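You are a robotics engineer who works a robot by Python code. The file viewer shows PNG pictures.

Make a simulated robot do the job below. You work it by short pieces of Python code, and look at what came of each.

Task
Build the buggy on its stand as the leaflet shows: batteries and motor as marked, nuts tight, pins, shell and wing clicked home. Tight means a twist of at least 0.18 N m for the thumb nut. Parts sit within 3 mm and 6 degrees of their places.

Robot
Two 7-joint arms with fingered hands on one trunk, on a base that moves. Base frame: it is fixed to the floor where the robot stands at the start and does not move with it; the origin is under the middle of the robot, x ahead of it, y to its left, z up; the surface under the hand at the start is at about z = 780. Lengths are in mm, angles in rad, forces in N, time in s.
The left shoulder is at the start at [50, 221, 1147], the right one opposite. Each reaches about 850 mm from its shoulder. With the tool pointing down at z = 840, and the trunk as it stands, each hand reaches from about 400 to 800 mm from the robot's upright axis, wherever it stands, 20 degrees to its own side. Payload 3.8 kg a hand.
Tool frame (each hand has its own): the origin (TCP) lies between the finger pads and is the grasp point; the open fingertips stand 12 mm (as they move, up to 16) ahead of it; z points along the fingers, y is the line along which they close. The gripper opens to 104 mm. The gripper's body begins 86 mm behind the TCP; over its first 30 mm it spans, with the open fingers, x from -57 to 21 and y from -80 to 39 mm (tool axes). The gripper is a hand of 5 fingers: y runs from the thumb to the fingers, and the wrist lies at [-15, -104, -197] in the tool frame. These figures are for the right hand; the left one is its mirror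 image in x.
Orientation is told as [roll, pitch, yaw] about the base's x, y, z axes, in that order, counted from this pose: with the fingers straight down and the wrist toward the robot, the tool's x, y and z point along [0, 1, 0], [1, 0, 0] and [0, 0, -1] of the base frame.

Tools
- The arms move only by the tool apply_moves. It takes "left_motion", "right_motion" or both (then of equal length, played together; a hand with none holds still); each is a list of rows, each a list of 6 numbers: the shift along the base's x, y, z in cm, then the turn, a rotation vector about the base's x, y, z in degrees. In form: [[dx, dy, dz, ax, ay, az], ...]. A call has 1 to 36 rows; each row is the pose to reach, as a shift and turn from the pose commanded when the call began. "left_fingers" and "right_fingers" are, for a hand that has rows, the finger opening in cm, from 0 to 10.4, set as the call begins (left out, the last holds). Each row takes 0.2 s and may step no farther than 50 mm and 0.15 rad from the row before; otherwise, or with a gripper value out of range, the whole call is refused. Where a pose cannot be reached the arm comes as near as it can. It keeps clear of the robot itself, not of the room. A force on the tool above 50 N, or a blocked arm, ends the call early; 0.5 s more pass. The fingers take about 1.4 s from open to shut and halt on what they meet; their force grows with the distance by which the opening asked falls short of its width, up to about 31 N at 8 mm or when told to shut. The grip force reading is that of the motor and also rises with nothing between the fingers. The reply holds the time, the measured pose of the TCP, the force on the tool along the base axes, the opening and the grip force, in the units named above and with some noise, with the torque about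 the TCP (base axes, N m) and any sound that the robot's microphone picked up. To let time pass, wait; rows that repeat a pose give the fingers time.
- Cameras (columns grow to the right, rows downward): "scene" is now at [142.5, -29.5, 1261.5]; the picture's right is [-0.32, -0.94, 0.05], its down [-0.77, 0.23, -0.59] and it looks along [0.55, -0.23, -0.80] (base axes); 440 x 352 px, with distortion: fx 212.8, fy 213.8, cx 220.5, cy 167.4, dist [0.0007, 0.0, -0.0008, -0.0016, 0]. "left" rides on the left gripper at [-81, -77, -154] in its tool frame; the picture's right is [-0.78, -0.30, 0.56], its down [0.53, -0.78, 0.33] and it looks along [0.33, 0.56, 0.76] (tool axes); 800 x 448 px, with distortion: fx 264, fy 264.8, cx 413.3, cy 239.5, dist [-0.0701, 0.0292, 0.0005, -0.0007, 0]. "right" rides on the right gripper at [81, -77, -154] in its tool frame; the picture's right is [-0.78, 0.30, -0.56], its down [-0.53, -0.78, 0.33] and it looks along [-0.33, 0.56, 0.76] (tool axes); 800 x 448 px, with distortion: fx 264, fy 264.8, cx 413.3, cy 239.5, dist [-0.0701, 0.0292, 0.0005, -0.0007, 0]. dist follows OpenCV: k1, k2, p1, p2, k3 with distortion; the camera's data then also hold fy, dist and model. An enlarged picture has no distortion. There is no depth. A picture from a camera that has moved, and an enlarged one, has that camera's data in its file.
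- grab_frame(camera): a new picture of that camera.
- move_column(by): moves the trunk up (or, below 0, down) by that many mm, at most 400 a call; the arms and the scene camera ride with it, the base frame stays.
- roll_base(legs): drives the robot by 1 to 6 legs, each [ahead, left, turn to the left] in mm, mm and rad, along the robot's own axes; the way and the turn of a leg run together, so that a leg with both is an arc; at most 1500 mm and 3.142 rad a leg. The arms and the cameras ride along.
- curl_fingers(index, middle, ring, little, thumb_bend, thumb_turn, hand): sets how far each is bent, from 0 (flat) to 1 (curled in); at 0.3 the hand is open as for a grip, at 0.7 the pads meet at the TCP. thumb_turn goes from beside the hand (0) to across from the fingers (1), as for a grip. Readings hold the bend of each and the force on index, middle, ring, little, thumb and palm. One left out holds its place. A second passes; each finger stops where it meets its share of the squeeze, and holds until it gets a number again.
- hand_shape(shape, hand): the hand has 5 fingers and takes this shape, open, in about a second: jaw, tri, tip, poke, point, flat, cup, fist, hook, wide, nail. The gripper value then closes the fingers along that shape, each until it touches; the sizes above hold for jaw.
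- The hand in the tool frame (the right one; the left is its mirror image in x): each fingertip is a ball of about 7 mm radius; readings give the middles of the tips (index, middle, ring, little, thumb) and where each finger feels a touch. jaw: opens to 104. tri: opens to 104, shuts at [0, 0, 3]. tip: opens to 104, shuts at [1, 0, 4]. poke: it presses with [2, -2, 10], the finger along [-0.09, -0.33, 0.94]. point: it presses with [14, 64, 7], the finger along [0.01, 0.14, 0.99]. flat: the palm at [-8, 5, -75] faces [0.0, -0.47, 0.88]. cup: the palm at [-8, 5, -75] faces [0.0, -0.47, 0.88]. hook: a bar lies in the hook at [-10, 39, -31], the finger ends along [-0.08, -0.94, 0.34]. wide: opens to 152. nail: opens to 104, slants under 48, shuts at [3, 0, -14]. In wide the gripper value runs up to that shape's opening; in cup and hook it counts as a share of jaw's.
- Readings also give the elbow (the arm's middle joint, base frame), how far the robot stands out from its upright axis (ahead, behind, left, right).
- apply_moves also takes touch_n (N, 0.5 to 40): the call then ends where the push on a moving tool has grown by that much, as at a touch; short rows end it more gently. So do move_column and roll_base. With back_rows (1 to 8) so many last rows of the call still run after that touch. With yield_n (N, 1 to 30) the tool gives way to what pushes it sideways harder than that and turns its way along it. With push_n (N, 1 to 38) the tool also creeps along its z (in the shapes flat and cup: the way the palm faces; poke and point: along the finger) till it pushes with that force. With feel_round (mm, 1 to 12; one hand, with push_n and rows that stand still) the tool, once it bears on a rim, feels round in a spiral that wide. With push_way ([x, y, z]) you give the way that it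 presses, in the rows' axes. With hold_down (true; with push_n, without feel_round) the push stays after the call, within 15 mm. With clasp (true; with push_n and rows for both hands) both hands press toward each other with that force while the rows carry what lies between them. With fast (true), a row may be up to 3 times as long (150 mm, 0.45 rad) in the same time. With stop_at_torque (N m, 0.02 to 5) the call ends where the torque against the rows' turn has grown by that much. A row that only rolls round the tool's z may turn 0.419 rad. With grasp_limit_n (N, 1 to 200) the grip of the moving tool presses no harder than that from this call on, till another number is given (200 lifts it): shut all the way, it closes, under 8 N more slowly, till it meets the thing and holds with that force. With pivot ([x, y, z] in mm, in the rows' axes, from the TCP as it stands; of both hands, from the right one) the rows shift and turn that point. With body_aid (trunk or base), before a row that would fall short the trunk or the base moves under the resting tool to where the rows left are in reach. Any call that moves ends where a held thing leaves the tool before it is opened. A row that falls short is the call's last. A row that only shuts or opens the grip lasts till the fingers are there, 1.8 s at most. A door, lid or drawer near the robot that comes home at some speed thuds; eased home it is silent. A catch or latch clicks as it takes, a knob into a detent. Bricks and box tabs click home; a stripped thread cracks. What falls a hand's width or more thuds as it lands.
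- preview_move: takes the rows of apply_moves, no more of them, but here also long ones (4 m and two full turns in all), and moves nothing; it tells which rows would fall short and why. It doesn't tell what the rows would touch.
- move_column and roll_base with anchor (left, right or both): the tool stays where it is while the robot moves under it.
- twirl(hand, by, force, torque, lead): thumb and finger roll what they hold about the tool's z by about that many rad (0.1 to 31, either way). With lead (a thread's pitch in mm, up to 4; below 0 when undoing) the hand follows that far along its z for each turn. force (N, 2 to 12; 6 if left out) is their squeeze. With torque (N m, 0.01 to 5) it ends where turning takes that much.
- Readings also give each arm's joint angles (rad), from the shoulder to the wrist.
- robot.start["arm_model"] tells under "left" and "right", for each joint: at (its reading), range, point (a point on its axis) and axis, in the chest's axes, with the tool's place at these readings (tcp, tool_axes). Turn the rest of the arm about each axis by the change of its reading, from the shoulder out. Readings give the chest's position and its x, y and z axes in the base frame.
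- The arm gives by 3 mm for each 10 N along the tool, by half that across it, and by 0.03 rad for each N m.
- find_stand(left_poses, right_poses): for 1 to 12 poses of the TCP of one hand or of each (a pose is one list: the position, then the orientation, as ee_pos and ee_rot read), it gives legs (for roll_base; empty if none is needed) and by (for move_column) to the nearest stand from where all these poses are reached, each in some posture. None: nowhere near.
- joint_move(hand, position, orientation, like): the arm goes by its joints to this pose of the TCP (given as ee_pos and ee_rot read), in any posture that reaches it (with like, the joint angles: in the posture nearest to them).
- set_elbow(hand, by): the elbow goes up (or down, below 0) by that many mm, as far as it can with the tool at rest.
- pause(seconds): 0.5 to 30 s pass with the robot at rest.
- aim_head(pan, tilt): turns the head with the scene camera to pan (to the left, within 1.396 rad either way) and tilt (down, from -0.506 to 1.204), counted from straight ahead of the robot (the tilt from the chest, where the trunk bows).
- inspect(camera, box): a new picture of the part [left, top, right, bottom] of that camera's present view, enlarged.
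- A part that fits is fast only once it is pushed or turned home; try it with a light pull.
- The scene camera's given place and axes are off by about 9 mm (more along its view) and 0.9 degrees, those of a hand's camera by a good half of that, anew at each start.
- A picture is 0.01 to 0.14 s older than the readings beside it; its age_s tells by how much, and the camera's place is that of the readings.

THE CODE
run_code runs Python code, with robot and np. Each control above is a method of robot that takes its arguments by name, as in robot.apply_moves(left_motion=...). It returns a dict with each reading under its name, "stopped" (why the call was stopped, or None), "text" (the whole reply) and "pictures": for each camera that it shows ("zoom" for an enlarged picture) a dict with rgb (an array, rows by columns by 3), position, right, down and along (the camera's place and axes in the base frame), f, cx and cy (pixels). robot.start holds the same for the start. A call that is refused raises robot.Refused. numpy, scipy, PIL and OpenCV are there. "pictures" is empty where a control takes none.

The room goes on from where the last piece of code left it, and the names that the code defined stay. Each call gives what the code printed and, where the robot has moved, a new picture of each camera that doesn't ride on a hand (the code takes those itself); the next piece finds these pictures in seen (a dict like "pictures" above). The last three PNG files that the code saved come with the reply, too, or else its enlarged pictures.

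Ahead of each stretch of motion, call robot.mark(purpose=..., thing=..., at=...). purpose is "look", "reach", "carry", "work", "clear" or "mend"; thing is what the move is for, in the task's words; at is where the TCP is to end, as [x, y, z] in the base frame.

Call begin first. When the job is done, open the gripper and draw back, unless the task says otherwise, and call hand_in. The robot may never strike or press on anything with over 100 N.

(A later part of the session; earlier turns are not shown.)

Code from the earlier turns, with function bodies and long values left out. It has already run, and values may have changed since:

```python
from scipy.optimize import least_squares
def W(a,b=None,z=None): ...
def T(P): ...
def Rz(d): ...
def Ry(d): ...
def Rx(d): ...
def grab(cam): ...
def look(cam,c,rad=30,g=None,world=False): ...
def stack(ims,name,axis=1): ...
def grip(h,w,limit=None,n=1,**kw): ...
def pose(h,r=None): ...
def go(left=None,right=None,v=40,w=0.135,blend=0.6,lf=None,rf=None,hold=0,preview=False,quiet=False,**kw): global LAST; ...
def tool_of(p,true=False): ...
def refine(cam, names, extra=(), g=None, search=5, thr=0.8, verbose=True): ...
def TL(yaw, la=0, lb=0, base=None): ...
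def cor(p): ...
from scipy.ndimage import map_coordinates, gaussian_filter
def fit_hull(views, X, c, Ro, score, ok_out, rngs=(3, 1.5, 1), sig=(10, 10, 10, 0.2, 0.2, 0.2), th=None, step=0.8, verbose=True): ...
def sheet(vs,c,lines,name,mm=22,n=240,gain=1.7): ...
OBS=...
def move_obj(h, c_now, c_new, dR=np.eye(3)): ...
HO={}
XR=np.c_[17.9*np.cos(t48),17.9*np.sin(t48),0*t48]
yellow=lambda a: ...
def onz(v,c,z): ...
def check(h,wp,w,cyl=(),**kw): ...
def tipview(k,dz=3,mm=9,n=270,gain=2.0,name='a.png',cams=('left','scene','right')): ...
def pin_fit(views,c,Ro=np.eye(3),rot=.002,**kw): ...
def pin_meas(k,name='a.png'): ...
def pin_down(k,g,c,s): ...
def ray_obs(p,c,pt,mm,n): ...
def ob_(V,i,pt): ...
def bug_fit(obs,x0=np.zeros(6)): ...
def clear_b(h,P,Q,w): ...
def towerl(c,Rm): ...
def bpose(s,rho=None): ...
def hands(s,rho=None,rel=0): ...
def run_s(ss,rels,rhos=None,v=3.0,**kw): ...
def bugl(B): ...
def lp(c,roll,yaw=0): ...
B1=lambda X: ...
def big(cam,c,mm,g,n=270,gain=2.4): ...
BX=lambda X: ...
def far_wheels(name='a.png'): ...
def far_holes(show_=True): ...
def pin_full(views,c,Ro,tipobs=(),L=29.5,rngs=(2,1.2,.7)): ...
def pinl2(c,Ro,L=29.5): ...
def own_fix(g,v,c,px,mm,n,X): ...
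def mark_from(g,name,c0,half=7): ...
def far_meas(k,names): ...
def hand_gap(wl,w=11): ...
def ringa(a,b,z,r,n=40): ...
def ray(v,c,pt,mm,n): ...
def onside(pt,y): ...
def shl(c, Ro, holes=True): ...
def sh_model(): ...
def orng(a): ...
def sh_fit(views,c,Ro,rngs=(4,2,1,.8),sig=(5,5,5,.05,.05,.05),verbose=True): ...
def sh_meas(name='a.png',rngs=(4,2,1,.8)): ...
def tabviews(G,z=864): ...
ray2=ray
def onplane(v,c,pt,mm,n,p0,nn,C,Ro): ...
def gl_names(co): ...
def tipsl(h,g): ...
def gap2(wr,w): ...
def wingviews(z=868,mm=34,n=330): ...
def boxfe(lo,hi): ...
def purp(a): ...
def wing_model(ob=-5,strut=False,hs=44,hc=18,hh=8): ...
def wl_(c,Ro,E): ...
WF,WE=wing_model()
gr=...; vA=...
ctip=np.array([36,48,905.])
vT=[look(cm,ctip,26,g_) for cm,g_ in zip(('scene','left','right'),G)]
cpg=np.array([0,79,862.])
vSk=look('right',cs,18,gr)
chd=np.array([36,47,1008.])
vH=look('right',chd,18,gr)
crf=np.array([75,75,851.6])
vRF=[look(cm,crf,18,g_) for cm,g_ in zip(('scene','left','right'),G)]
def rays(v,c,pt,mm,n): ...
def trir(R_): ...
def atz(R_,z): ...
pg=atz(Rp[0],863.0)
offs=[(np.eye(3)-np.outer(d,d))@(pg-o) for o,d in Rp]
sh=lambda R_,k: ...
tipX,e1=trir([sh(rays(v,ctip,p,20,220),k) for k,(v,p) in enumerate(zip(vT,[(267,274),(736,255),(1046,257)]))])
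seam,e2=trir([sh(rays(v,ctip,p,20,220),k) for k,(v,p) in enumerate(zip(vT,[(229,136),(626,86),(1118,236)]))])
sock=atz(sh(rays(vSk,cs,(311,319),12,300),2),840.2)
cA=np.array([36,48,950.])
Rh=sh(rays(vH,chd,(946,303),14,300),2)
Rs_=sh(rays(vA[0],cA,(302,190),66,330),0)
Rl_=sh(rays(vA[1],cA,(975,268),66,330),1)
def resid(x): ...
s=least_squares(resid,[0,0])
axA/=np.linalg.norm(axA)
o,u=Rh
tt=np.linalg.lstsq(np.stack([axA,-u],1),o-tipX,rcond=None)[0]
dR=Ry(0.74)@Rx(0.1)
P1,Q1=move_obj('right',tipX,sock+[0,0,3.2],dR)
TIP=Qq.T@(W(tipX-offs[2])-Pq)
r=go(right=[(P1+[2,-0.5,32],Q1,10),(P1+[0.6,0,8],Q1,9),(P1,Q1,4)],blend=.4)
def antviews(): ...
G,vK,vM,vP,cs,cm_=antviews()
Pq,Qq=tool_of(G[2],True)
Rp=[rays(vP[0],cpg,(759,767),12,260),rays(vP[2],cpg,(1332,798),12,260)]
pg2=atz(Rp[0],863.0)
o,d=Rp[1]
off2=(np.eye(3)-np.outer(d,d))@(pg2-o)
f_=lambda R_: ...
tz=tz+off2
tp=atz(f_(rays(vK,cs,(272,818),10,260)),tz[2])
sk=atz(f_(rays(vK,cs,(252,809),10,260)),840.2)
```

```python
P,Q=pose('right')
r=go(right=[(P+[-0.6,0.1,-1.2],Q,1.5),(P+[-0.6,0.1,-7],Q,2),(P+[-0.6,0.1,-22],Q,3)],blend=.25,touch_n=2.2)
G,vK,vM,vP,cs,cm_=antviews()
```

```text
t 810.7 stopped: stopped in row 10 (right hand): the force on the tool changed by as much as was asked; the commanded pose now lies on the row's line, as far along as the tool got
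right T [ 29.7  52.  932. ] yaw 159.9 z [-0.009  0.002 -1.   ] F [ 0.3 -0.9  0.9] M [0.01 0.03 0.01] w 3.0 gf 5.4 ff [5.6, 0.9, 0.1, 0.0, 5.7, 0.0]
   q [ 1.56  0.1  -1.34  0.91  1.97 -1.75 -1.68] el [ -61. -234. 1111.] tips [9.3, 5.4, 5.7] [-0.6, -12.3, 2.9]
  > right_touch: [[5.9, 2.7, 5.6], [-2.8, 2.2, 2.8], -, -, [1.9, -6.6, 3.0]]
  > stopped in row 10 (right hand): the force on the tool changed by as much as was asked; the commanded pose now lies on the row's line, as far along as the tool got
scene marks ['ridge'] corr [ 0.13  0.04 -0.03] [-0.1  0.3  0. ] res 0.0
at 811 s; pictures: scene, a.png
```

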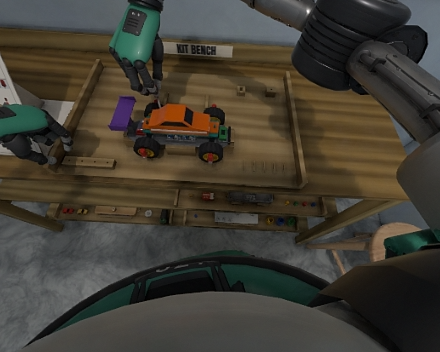

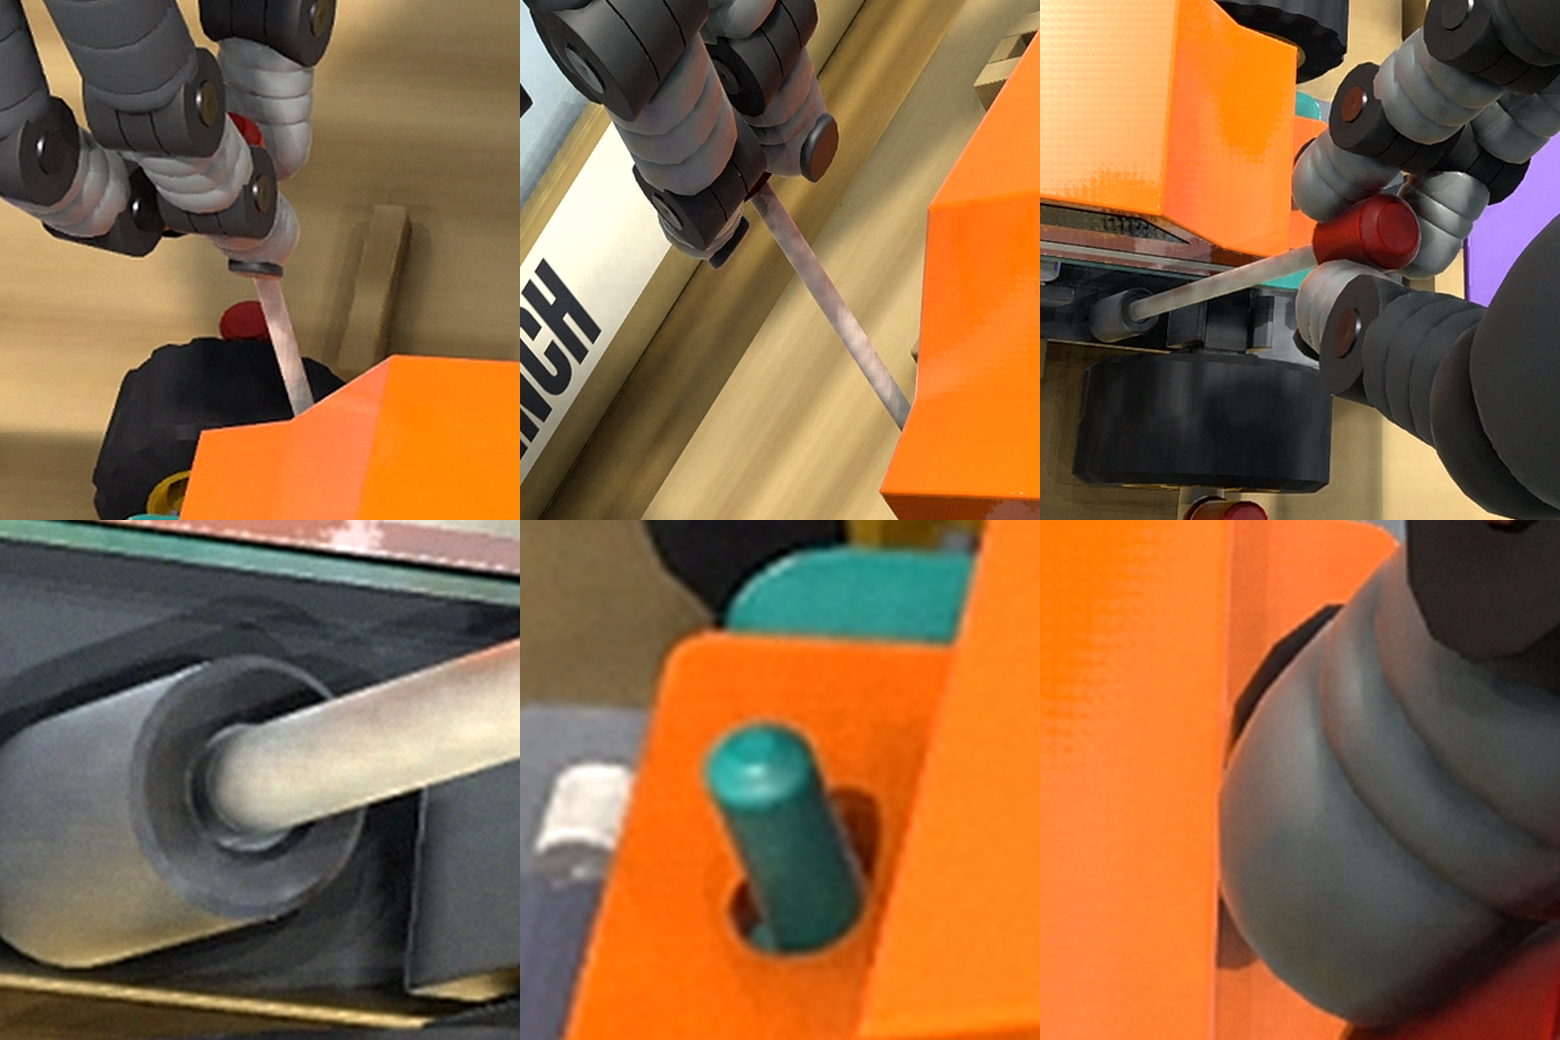

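```python
Rp=[rays(vP[0],cpg,(759,767),12,260)]; 
def rodline(v,c,mm,n,p0,p1):
    # centre line of the white rod between two picked pixels of a sheet tile
    im=sheet([v],c,[],None,mm,n,1.2).astype(float); wv=gaussian_filter(im[...,2]+0.0,1.0); p0=np.array(p0,float)%(2*n); p1=np.array(p1,float)%(2*n); e=(p1-p0)/np.linalg.norm(p1-p0); nn=np.array([e[1],-e[0]]); out=[]
    for s in np.linspace(0,1,25):
        d=np.linspace(-4.2,4.2,85)*n/mm; pts=p0+s*(p1-p0)+d[:,None]*nn; val=map_coordinates(wv,[pts[:,1],pts[:,0]],order=1); g_=np.gradient(val)
        out.append(p0+s*(p1-p0)+nn*(d[g_[:42].argmax()]+d[43+g_[43:].argmin()])/2)
    out=np.array(out); A=np.stack([np.ones(25),np.linspace(0,1,25)],1); co=least_squares(lambda x:(A@x.reshape(2,2)-out).ravel(),np.r_[p0,p1-p0],loss='soft_l1',f_scale=.5).x.reshape(2,2)
    (o,d0),(_,d1)=rays(v,c,co[0],mm,n),rays(v,c,co[0]+co[1],mm,n); nrm=np.cross(d0,d1); return o,nrm/np.linalg.norm(nrm)
pl=[rodline(vM[0],cm_,45,260,(268,285),(300,400)),rodline(vM[1],cm_,45,260,(775,215),(895,400)),rodline(vM[2],cm_,45,260,(1165,302),(1300,263))]
N=np.array([p[1] for p in pl]); u,s_,vt=np.linalg.svd(N); d=vt[-1]*np.sign(vt[-1][2]); print('axis',d.round(4),np.degrees(d[:2]).round(2),s_.round(3))
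```

```text
axis [0.0128 0.0009 0.9999] [0.73 0.05] [1.401 1.019 0.008]
at 811 s; pictures: none, as the robot has not moved
```

```python
P,Q=pose('right')
robot.mark(purpose='clear',thing='antenna',at=W(P+[0,0,50]).tolist())
r=grip('right',44)
G,vK,vM,vP,cs,cm_=antviews()
```

```text
t 812.6 stopped: None
right T [ 29.8  52.1 931.7] yaw 159.9 z [-0.009  0.002 -1.   ] F [-1.   0.1  0.9] M [-0.02 -0.01  0.  ] w 43.2 gf 0.0 ff [0.0, 0.0, 0.0, 0.0, 0.0, 0.0]
   q [ 1.56  0.1  -1.34  0.91  1.97 -1.75 -1.68] el [ -61. -234. 1111.] tips [8.8, 28.3, 3.8] [-0.2, -31.0, 3.0]
no marks
at 813 s; pictures: scene, a.png
```

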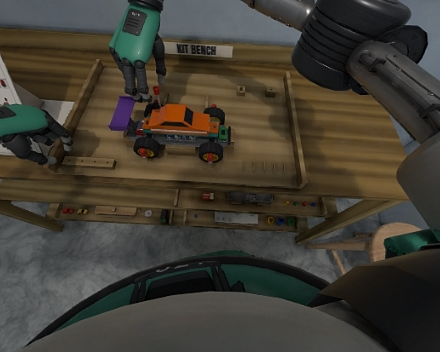

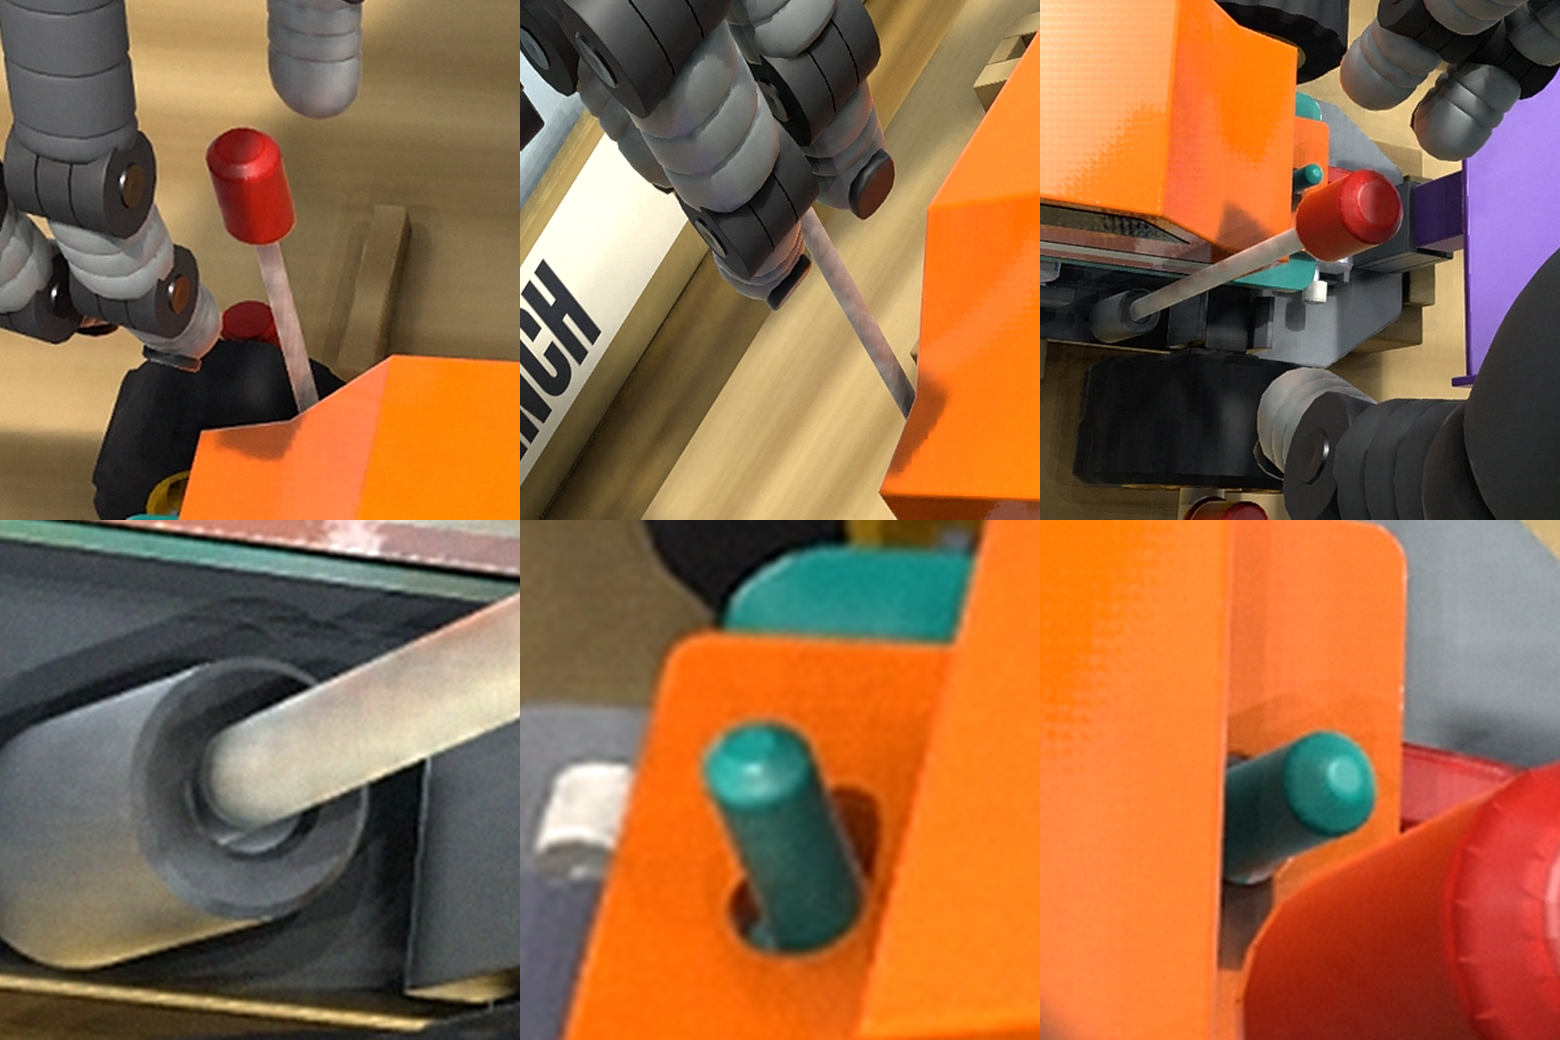

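```python
pl=[rodline(vM[0],cm_,45,260,(270,255),(303,395)),rodline(vM[1],cm_,45,260,(820,245),(897,385)),rodline(vM[2],cm_,45,260,(1165,295),(1285,248))]
N=np.array([p[1] for p in pl]); u,s_,vt=np.linalg.svd(N); d=vt[-1]*np.sign(vt[-1][2]); print('axis',d.round(4),np.degrees(d[:2]).round(2),s_.round(3))
print(trir([rays(vM[0],cm_,(241,146),45,260),rays(vM[2],cm_,(1378,206),45,260)]), atz(rays(vK,cs,(252,790),10,260),840.2))
```

```text
axis [-0.0381 -0.042   0.9984] [-2.18 -2.41] [1.453 0.943 0.015]
(array([ 27.49912198,  46.42837436, 938.39833898]), [0.25, 0.25]) [ 31.05931617  50.38680746 840.2       ]
at 813 s; pictures: none, as the robot has not moved
```

```python
OBS['ant']=[((20,39,822),(35,55,940)),((178,-254,790),(203,-228,810))]
P,Q=pose('right'); Pl,Ql=pose('left')
wr=[(P+[0,0,40],Q,18),(P+[0,-15,70],TL(155)),((10,-110,1005),TL(125)),((-30,-230,985),TL(95))]
wl=[(Pl+[-18,14,45],Ql)]
if check('right',wr,80) and check('left',wl,80):
    robot.mark(purpose='clear',thing='finished buggy',at=W(np.array([-30,-230,985.])).tolist())
    r=go(right=wr,left=wl,rf=80,lf=80)
gs=refine('scene',['ridge']); gl=grab('left'); gr=grab('right'); c=np.array([0,10,850.])
vF_=[look('scene',c,165,gs),look('left',c,150,gl),look('right',c,150,gr)]
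sheet(vF_[:1],c,[],'a.png',155,600,1.9); sheet([v for v in vF_[1:] if v],c,[],'b.png',150,450,1.9);
```

```text
right err 0.0 margin 0.27 [ 1.28  1.49 -1.03  2.18  2.06 -1.21 -0.8 ] [-228. -573. 1144.] [(21.6, 10), (39.6, 0), (59.8, 1), (103.2, 1)]
left err 0.0 margin 0.21 [ 1.15  1.7  -1.16  2.31  1.66 -0.78 -0.2 ] [-518.  411. 1167.] [(38.7, 5)]
t 815.8 stopped: None
left T [-126.   247.3  918.6] yaw -30.4 z [-0.001 -0.01  -1.   ] F [ 0.5 -0.5  0. ] M [0.01 0.   0.03] w 81.6 gf 0.0 ff [0.1, 0.1, 0.1, 0.0, 0.0, 0.0]
   q [ 1.21  1.7  -1.21  2.32  1.65 -0.79 -0.19] el [-517.  415. 1159.] tips [0.6, 46.7, 4.4] [-0.1, -48.2, 2.9]
right T [ -30.6 -229.4  986.1] yaw 95.3 z [ 0.005  0.008 -1.   ] F [-0.2  0.2  0.4] M [-0.   -0.03 -0.03] w 81.3 gf 0.0 ff [0.0, 0.1, 0.0, 0.0, 0.1, 0.0]
   q [ 1.35  1.51 -1.1   2.18  2.08 -1.2  -0.82] el [-231. -571. 1147.] tips [9.0, 47.4, 3.8] [0.7, -48.2, 2.7]
scene marks ['ridge'] corr [ 0.19  0.07 -0.05] [-0.2  0.4  0. ] res 0.01
at 816 s; pictures: scene, a.png, b.png
```

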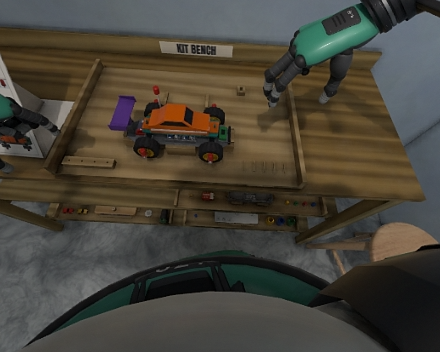

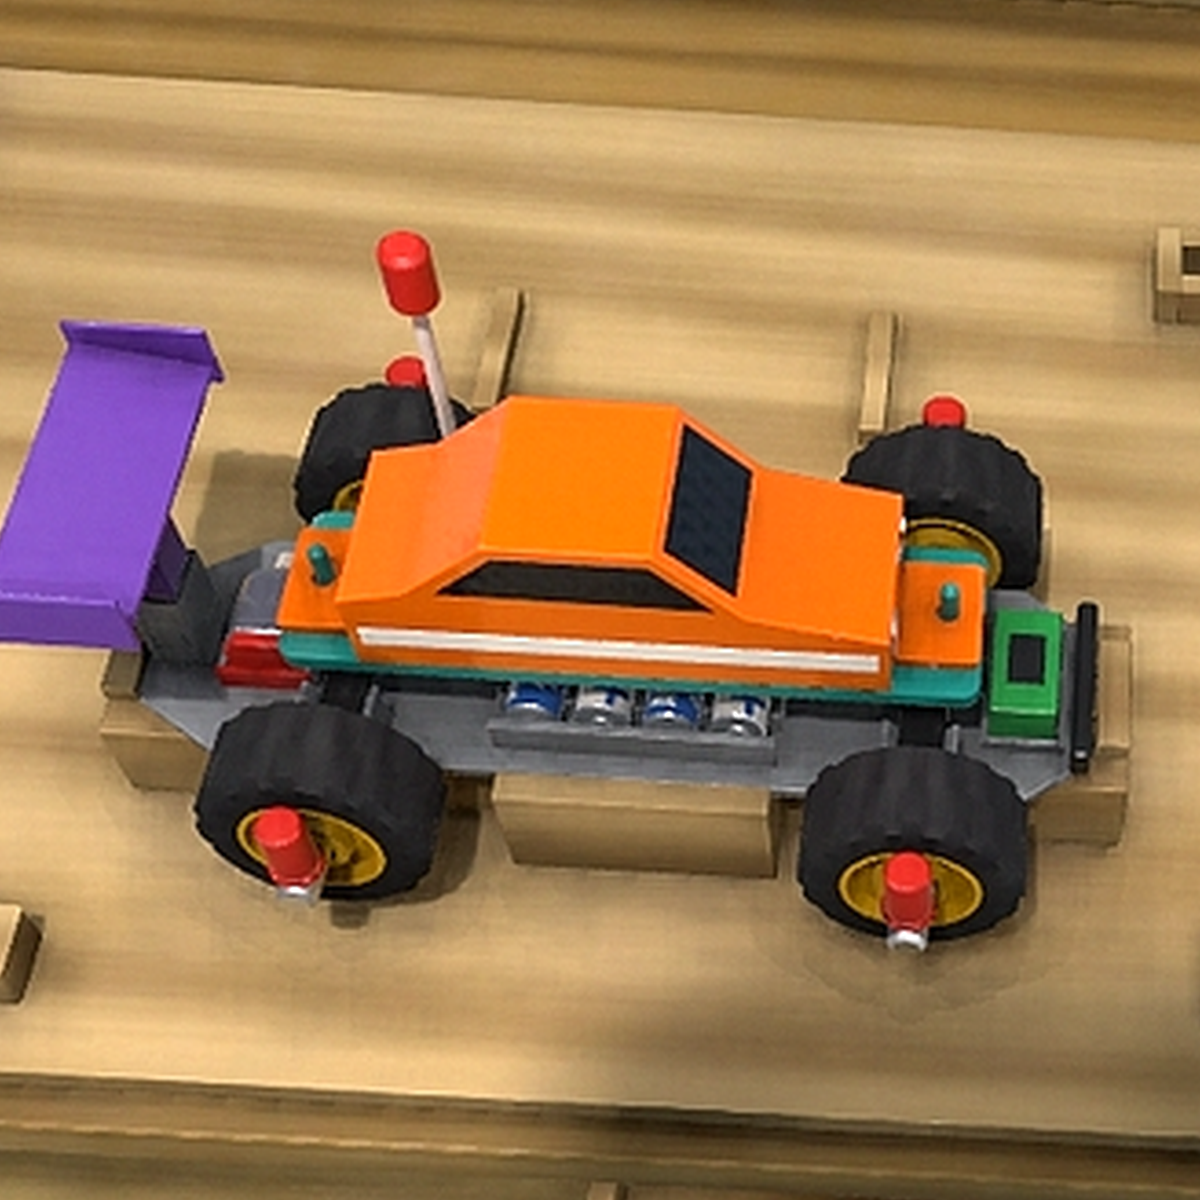

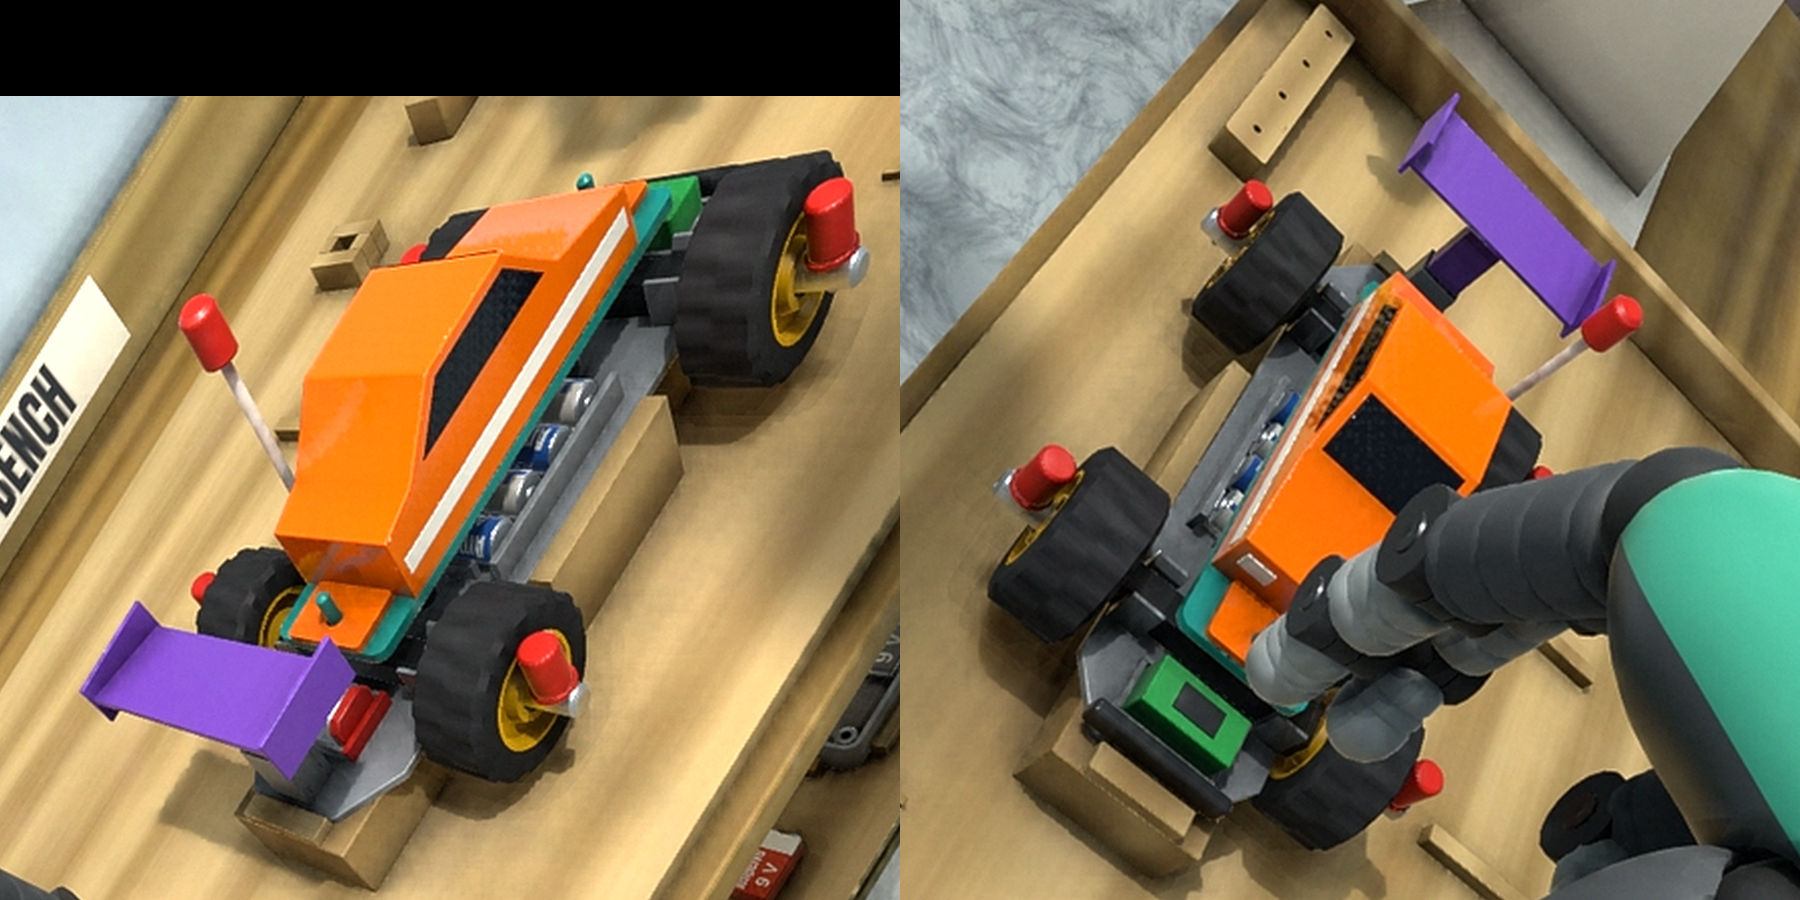

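```python
for k in ('RN','FN'):
    c=HO[k]*[1,1,0]+[0,0,851.6]; vv=[look(cm,c,24,g_) for cm,g_ in (('scene',gs),('left',gl),('right',gr))]; out=[]
    for v in vv:
        if v is None: continue
        cp,_=pin_fit([v],c,verbose=False); o=T(cor(v)['position']); out.append((o,(cp-o)/np.linalg.norm(cp-o)))
    X,e=trir(out); c0=np.array([X[0]+8.3,X[1],827.7]); v=vv[0]; v=look('scene',c0,36,gs); cc,Ro=fit_hull([v],XR,c0,Ry(-90),yellow,lambda col:col.max()<90,rngs=(3,1.5,.9),sig=(3,3,3,.02,.02,.02),th=(.4,.2),step=.7,verbose=False)
    print(k,'pin top',X.round(1),e,'wheel face from pin',round(onz(v,cc,827.7)[0]-atz(out[0],851.6)[0],1),'wheel axis',Ro[:,2].round(3))
c=np.array([0,0,862.]); v=look('scene',c,100,gs); cf,Rf=sh_fit([v],[0,0,850.7],Rz(90))
c=np.array([0,127,882.]); vw=[look(cm,c,62,g_) for cm,g_ in (('scene',gs),('left',gl),('right',gr))]
for v in vw: gen_fit([v],[-1,126.5,882],np.eye(3),WF,WE,purp,rngs=(3,1.5,1,.8),sig=(2,2,2,.05,.05,.05))
ims=[[big('left',np.array([-20,115,826.]),32,gl,240,2.4),big('right',np.array([-10,-108,828.]),34,gr,240,2.6),big('scene',np.array([-35,0,826.]),48,gs,240,2.2),big('left',np.array([-35,10,826.]),40,gl,240,2.2)],
     [big('right',np.array([-50,76,835.]),36,gr,240,2.8),big('right',np.array([-50,-75,835.]),36,gr,240,2.8),big('scene',np.array([-10,105,830.]),36,gs,240,2.6),big('scene',np.array([30,48,905.]),42,gs,240,2.0)]]
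stack([np.concatenate(r_,1) for r_ in ims],'a.png',0)
```

```text
RN pin top [-73.3  76.1 851.1] [1.15, 0.7, 0.87] wheel face from pin 8.0 wheel axis [-1.     0.014  0.016]
FN pin top [-76.  -75.4 851.5] [0.74, 0.51, 0.56] wheel face from pin 7.8 wheel axis [-1.    -0.001  0.019]
shell [ -1.07   0.19 852.52] rpy [ 0.52 -0.25 90.31] n [343] med 0.07
fit [  4.62 129.73 878.78] rpy [ 1.31 -1.07 -0.26] n [36] med 0.03
fit [  5.52 124.79 879.41] rpy [-0.35 -0.93  0.66] n [32] med 0.03
fit [  2.6  127.32 881.25] rpy [ 0.82 -0.1  -0.07] n [51] med 0.07
at 816 s; pictures: a.png
```

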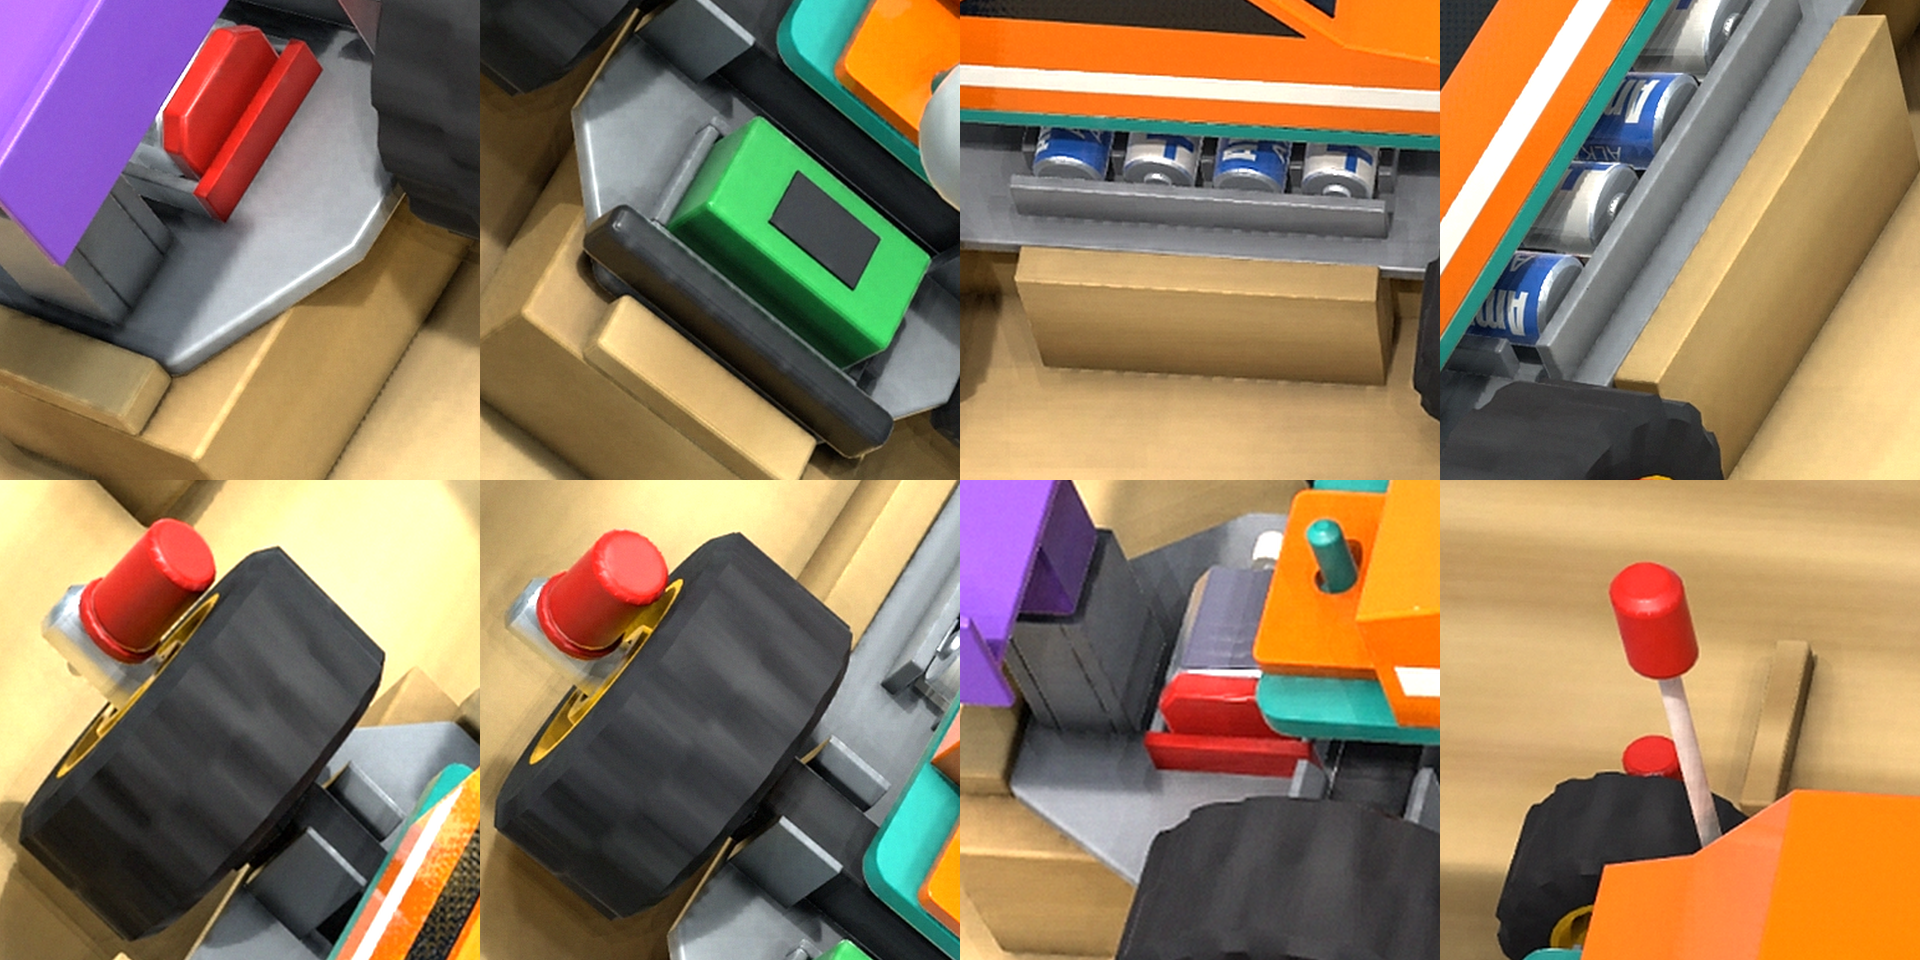

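Request:
hand_in()

```text
Handed in.
```

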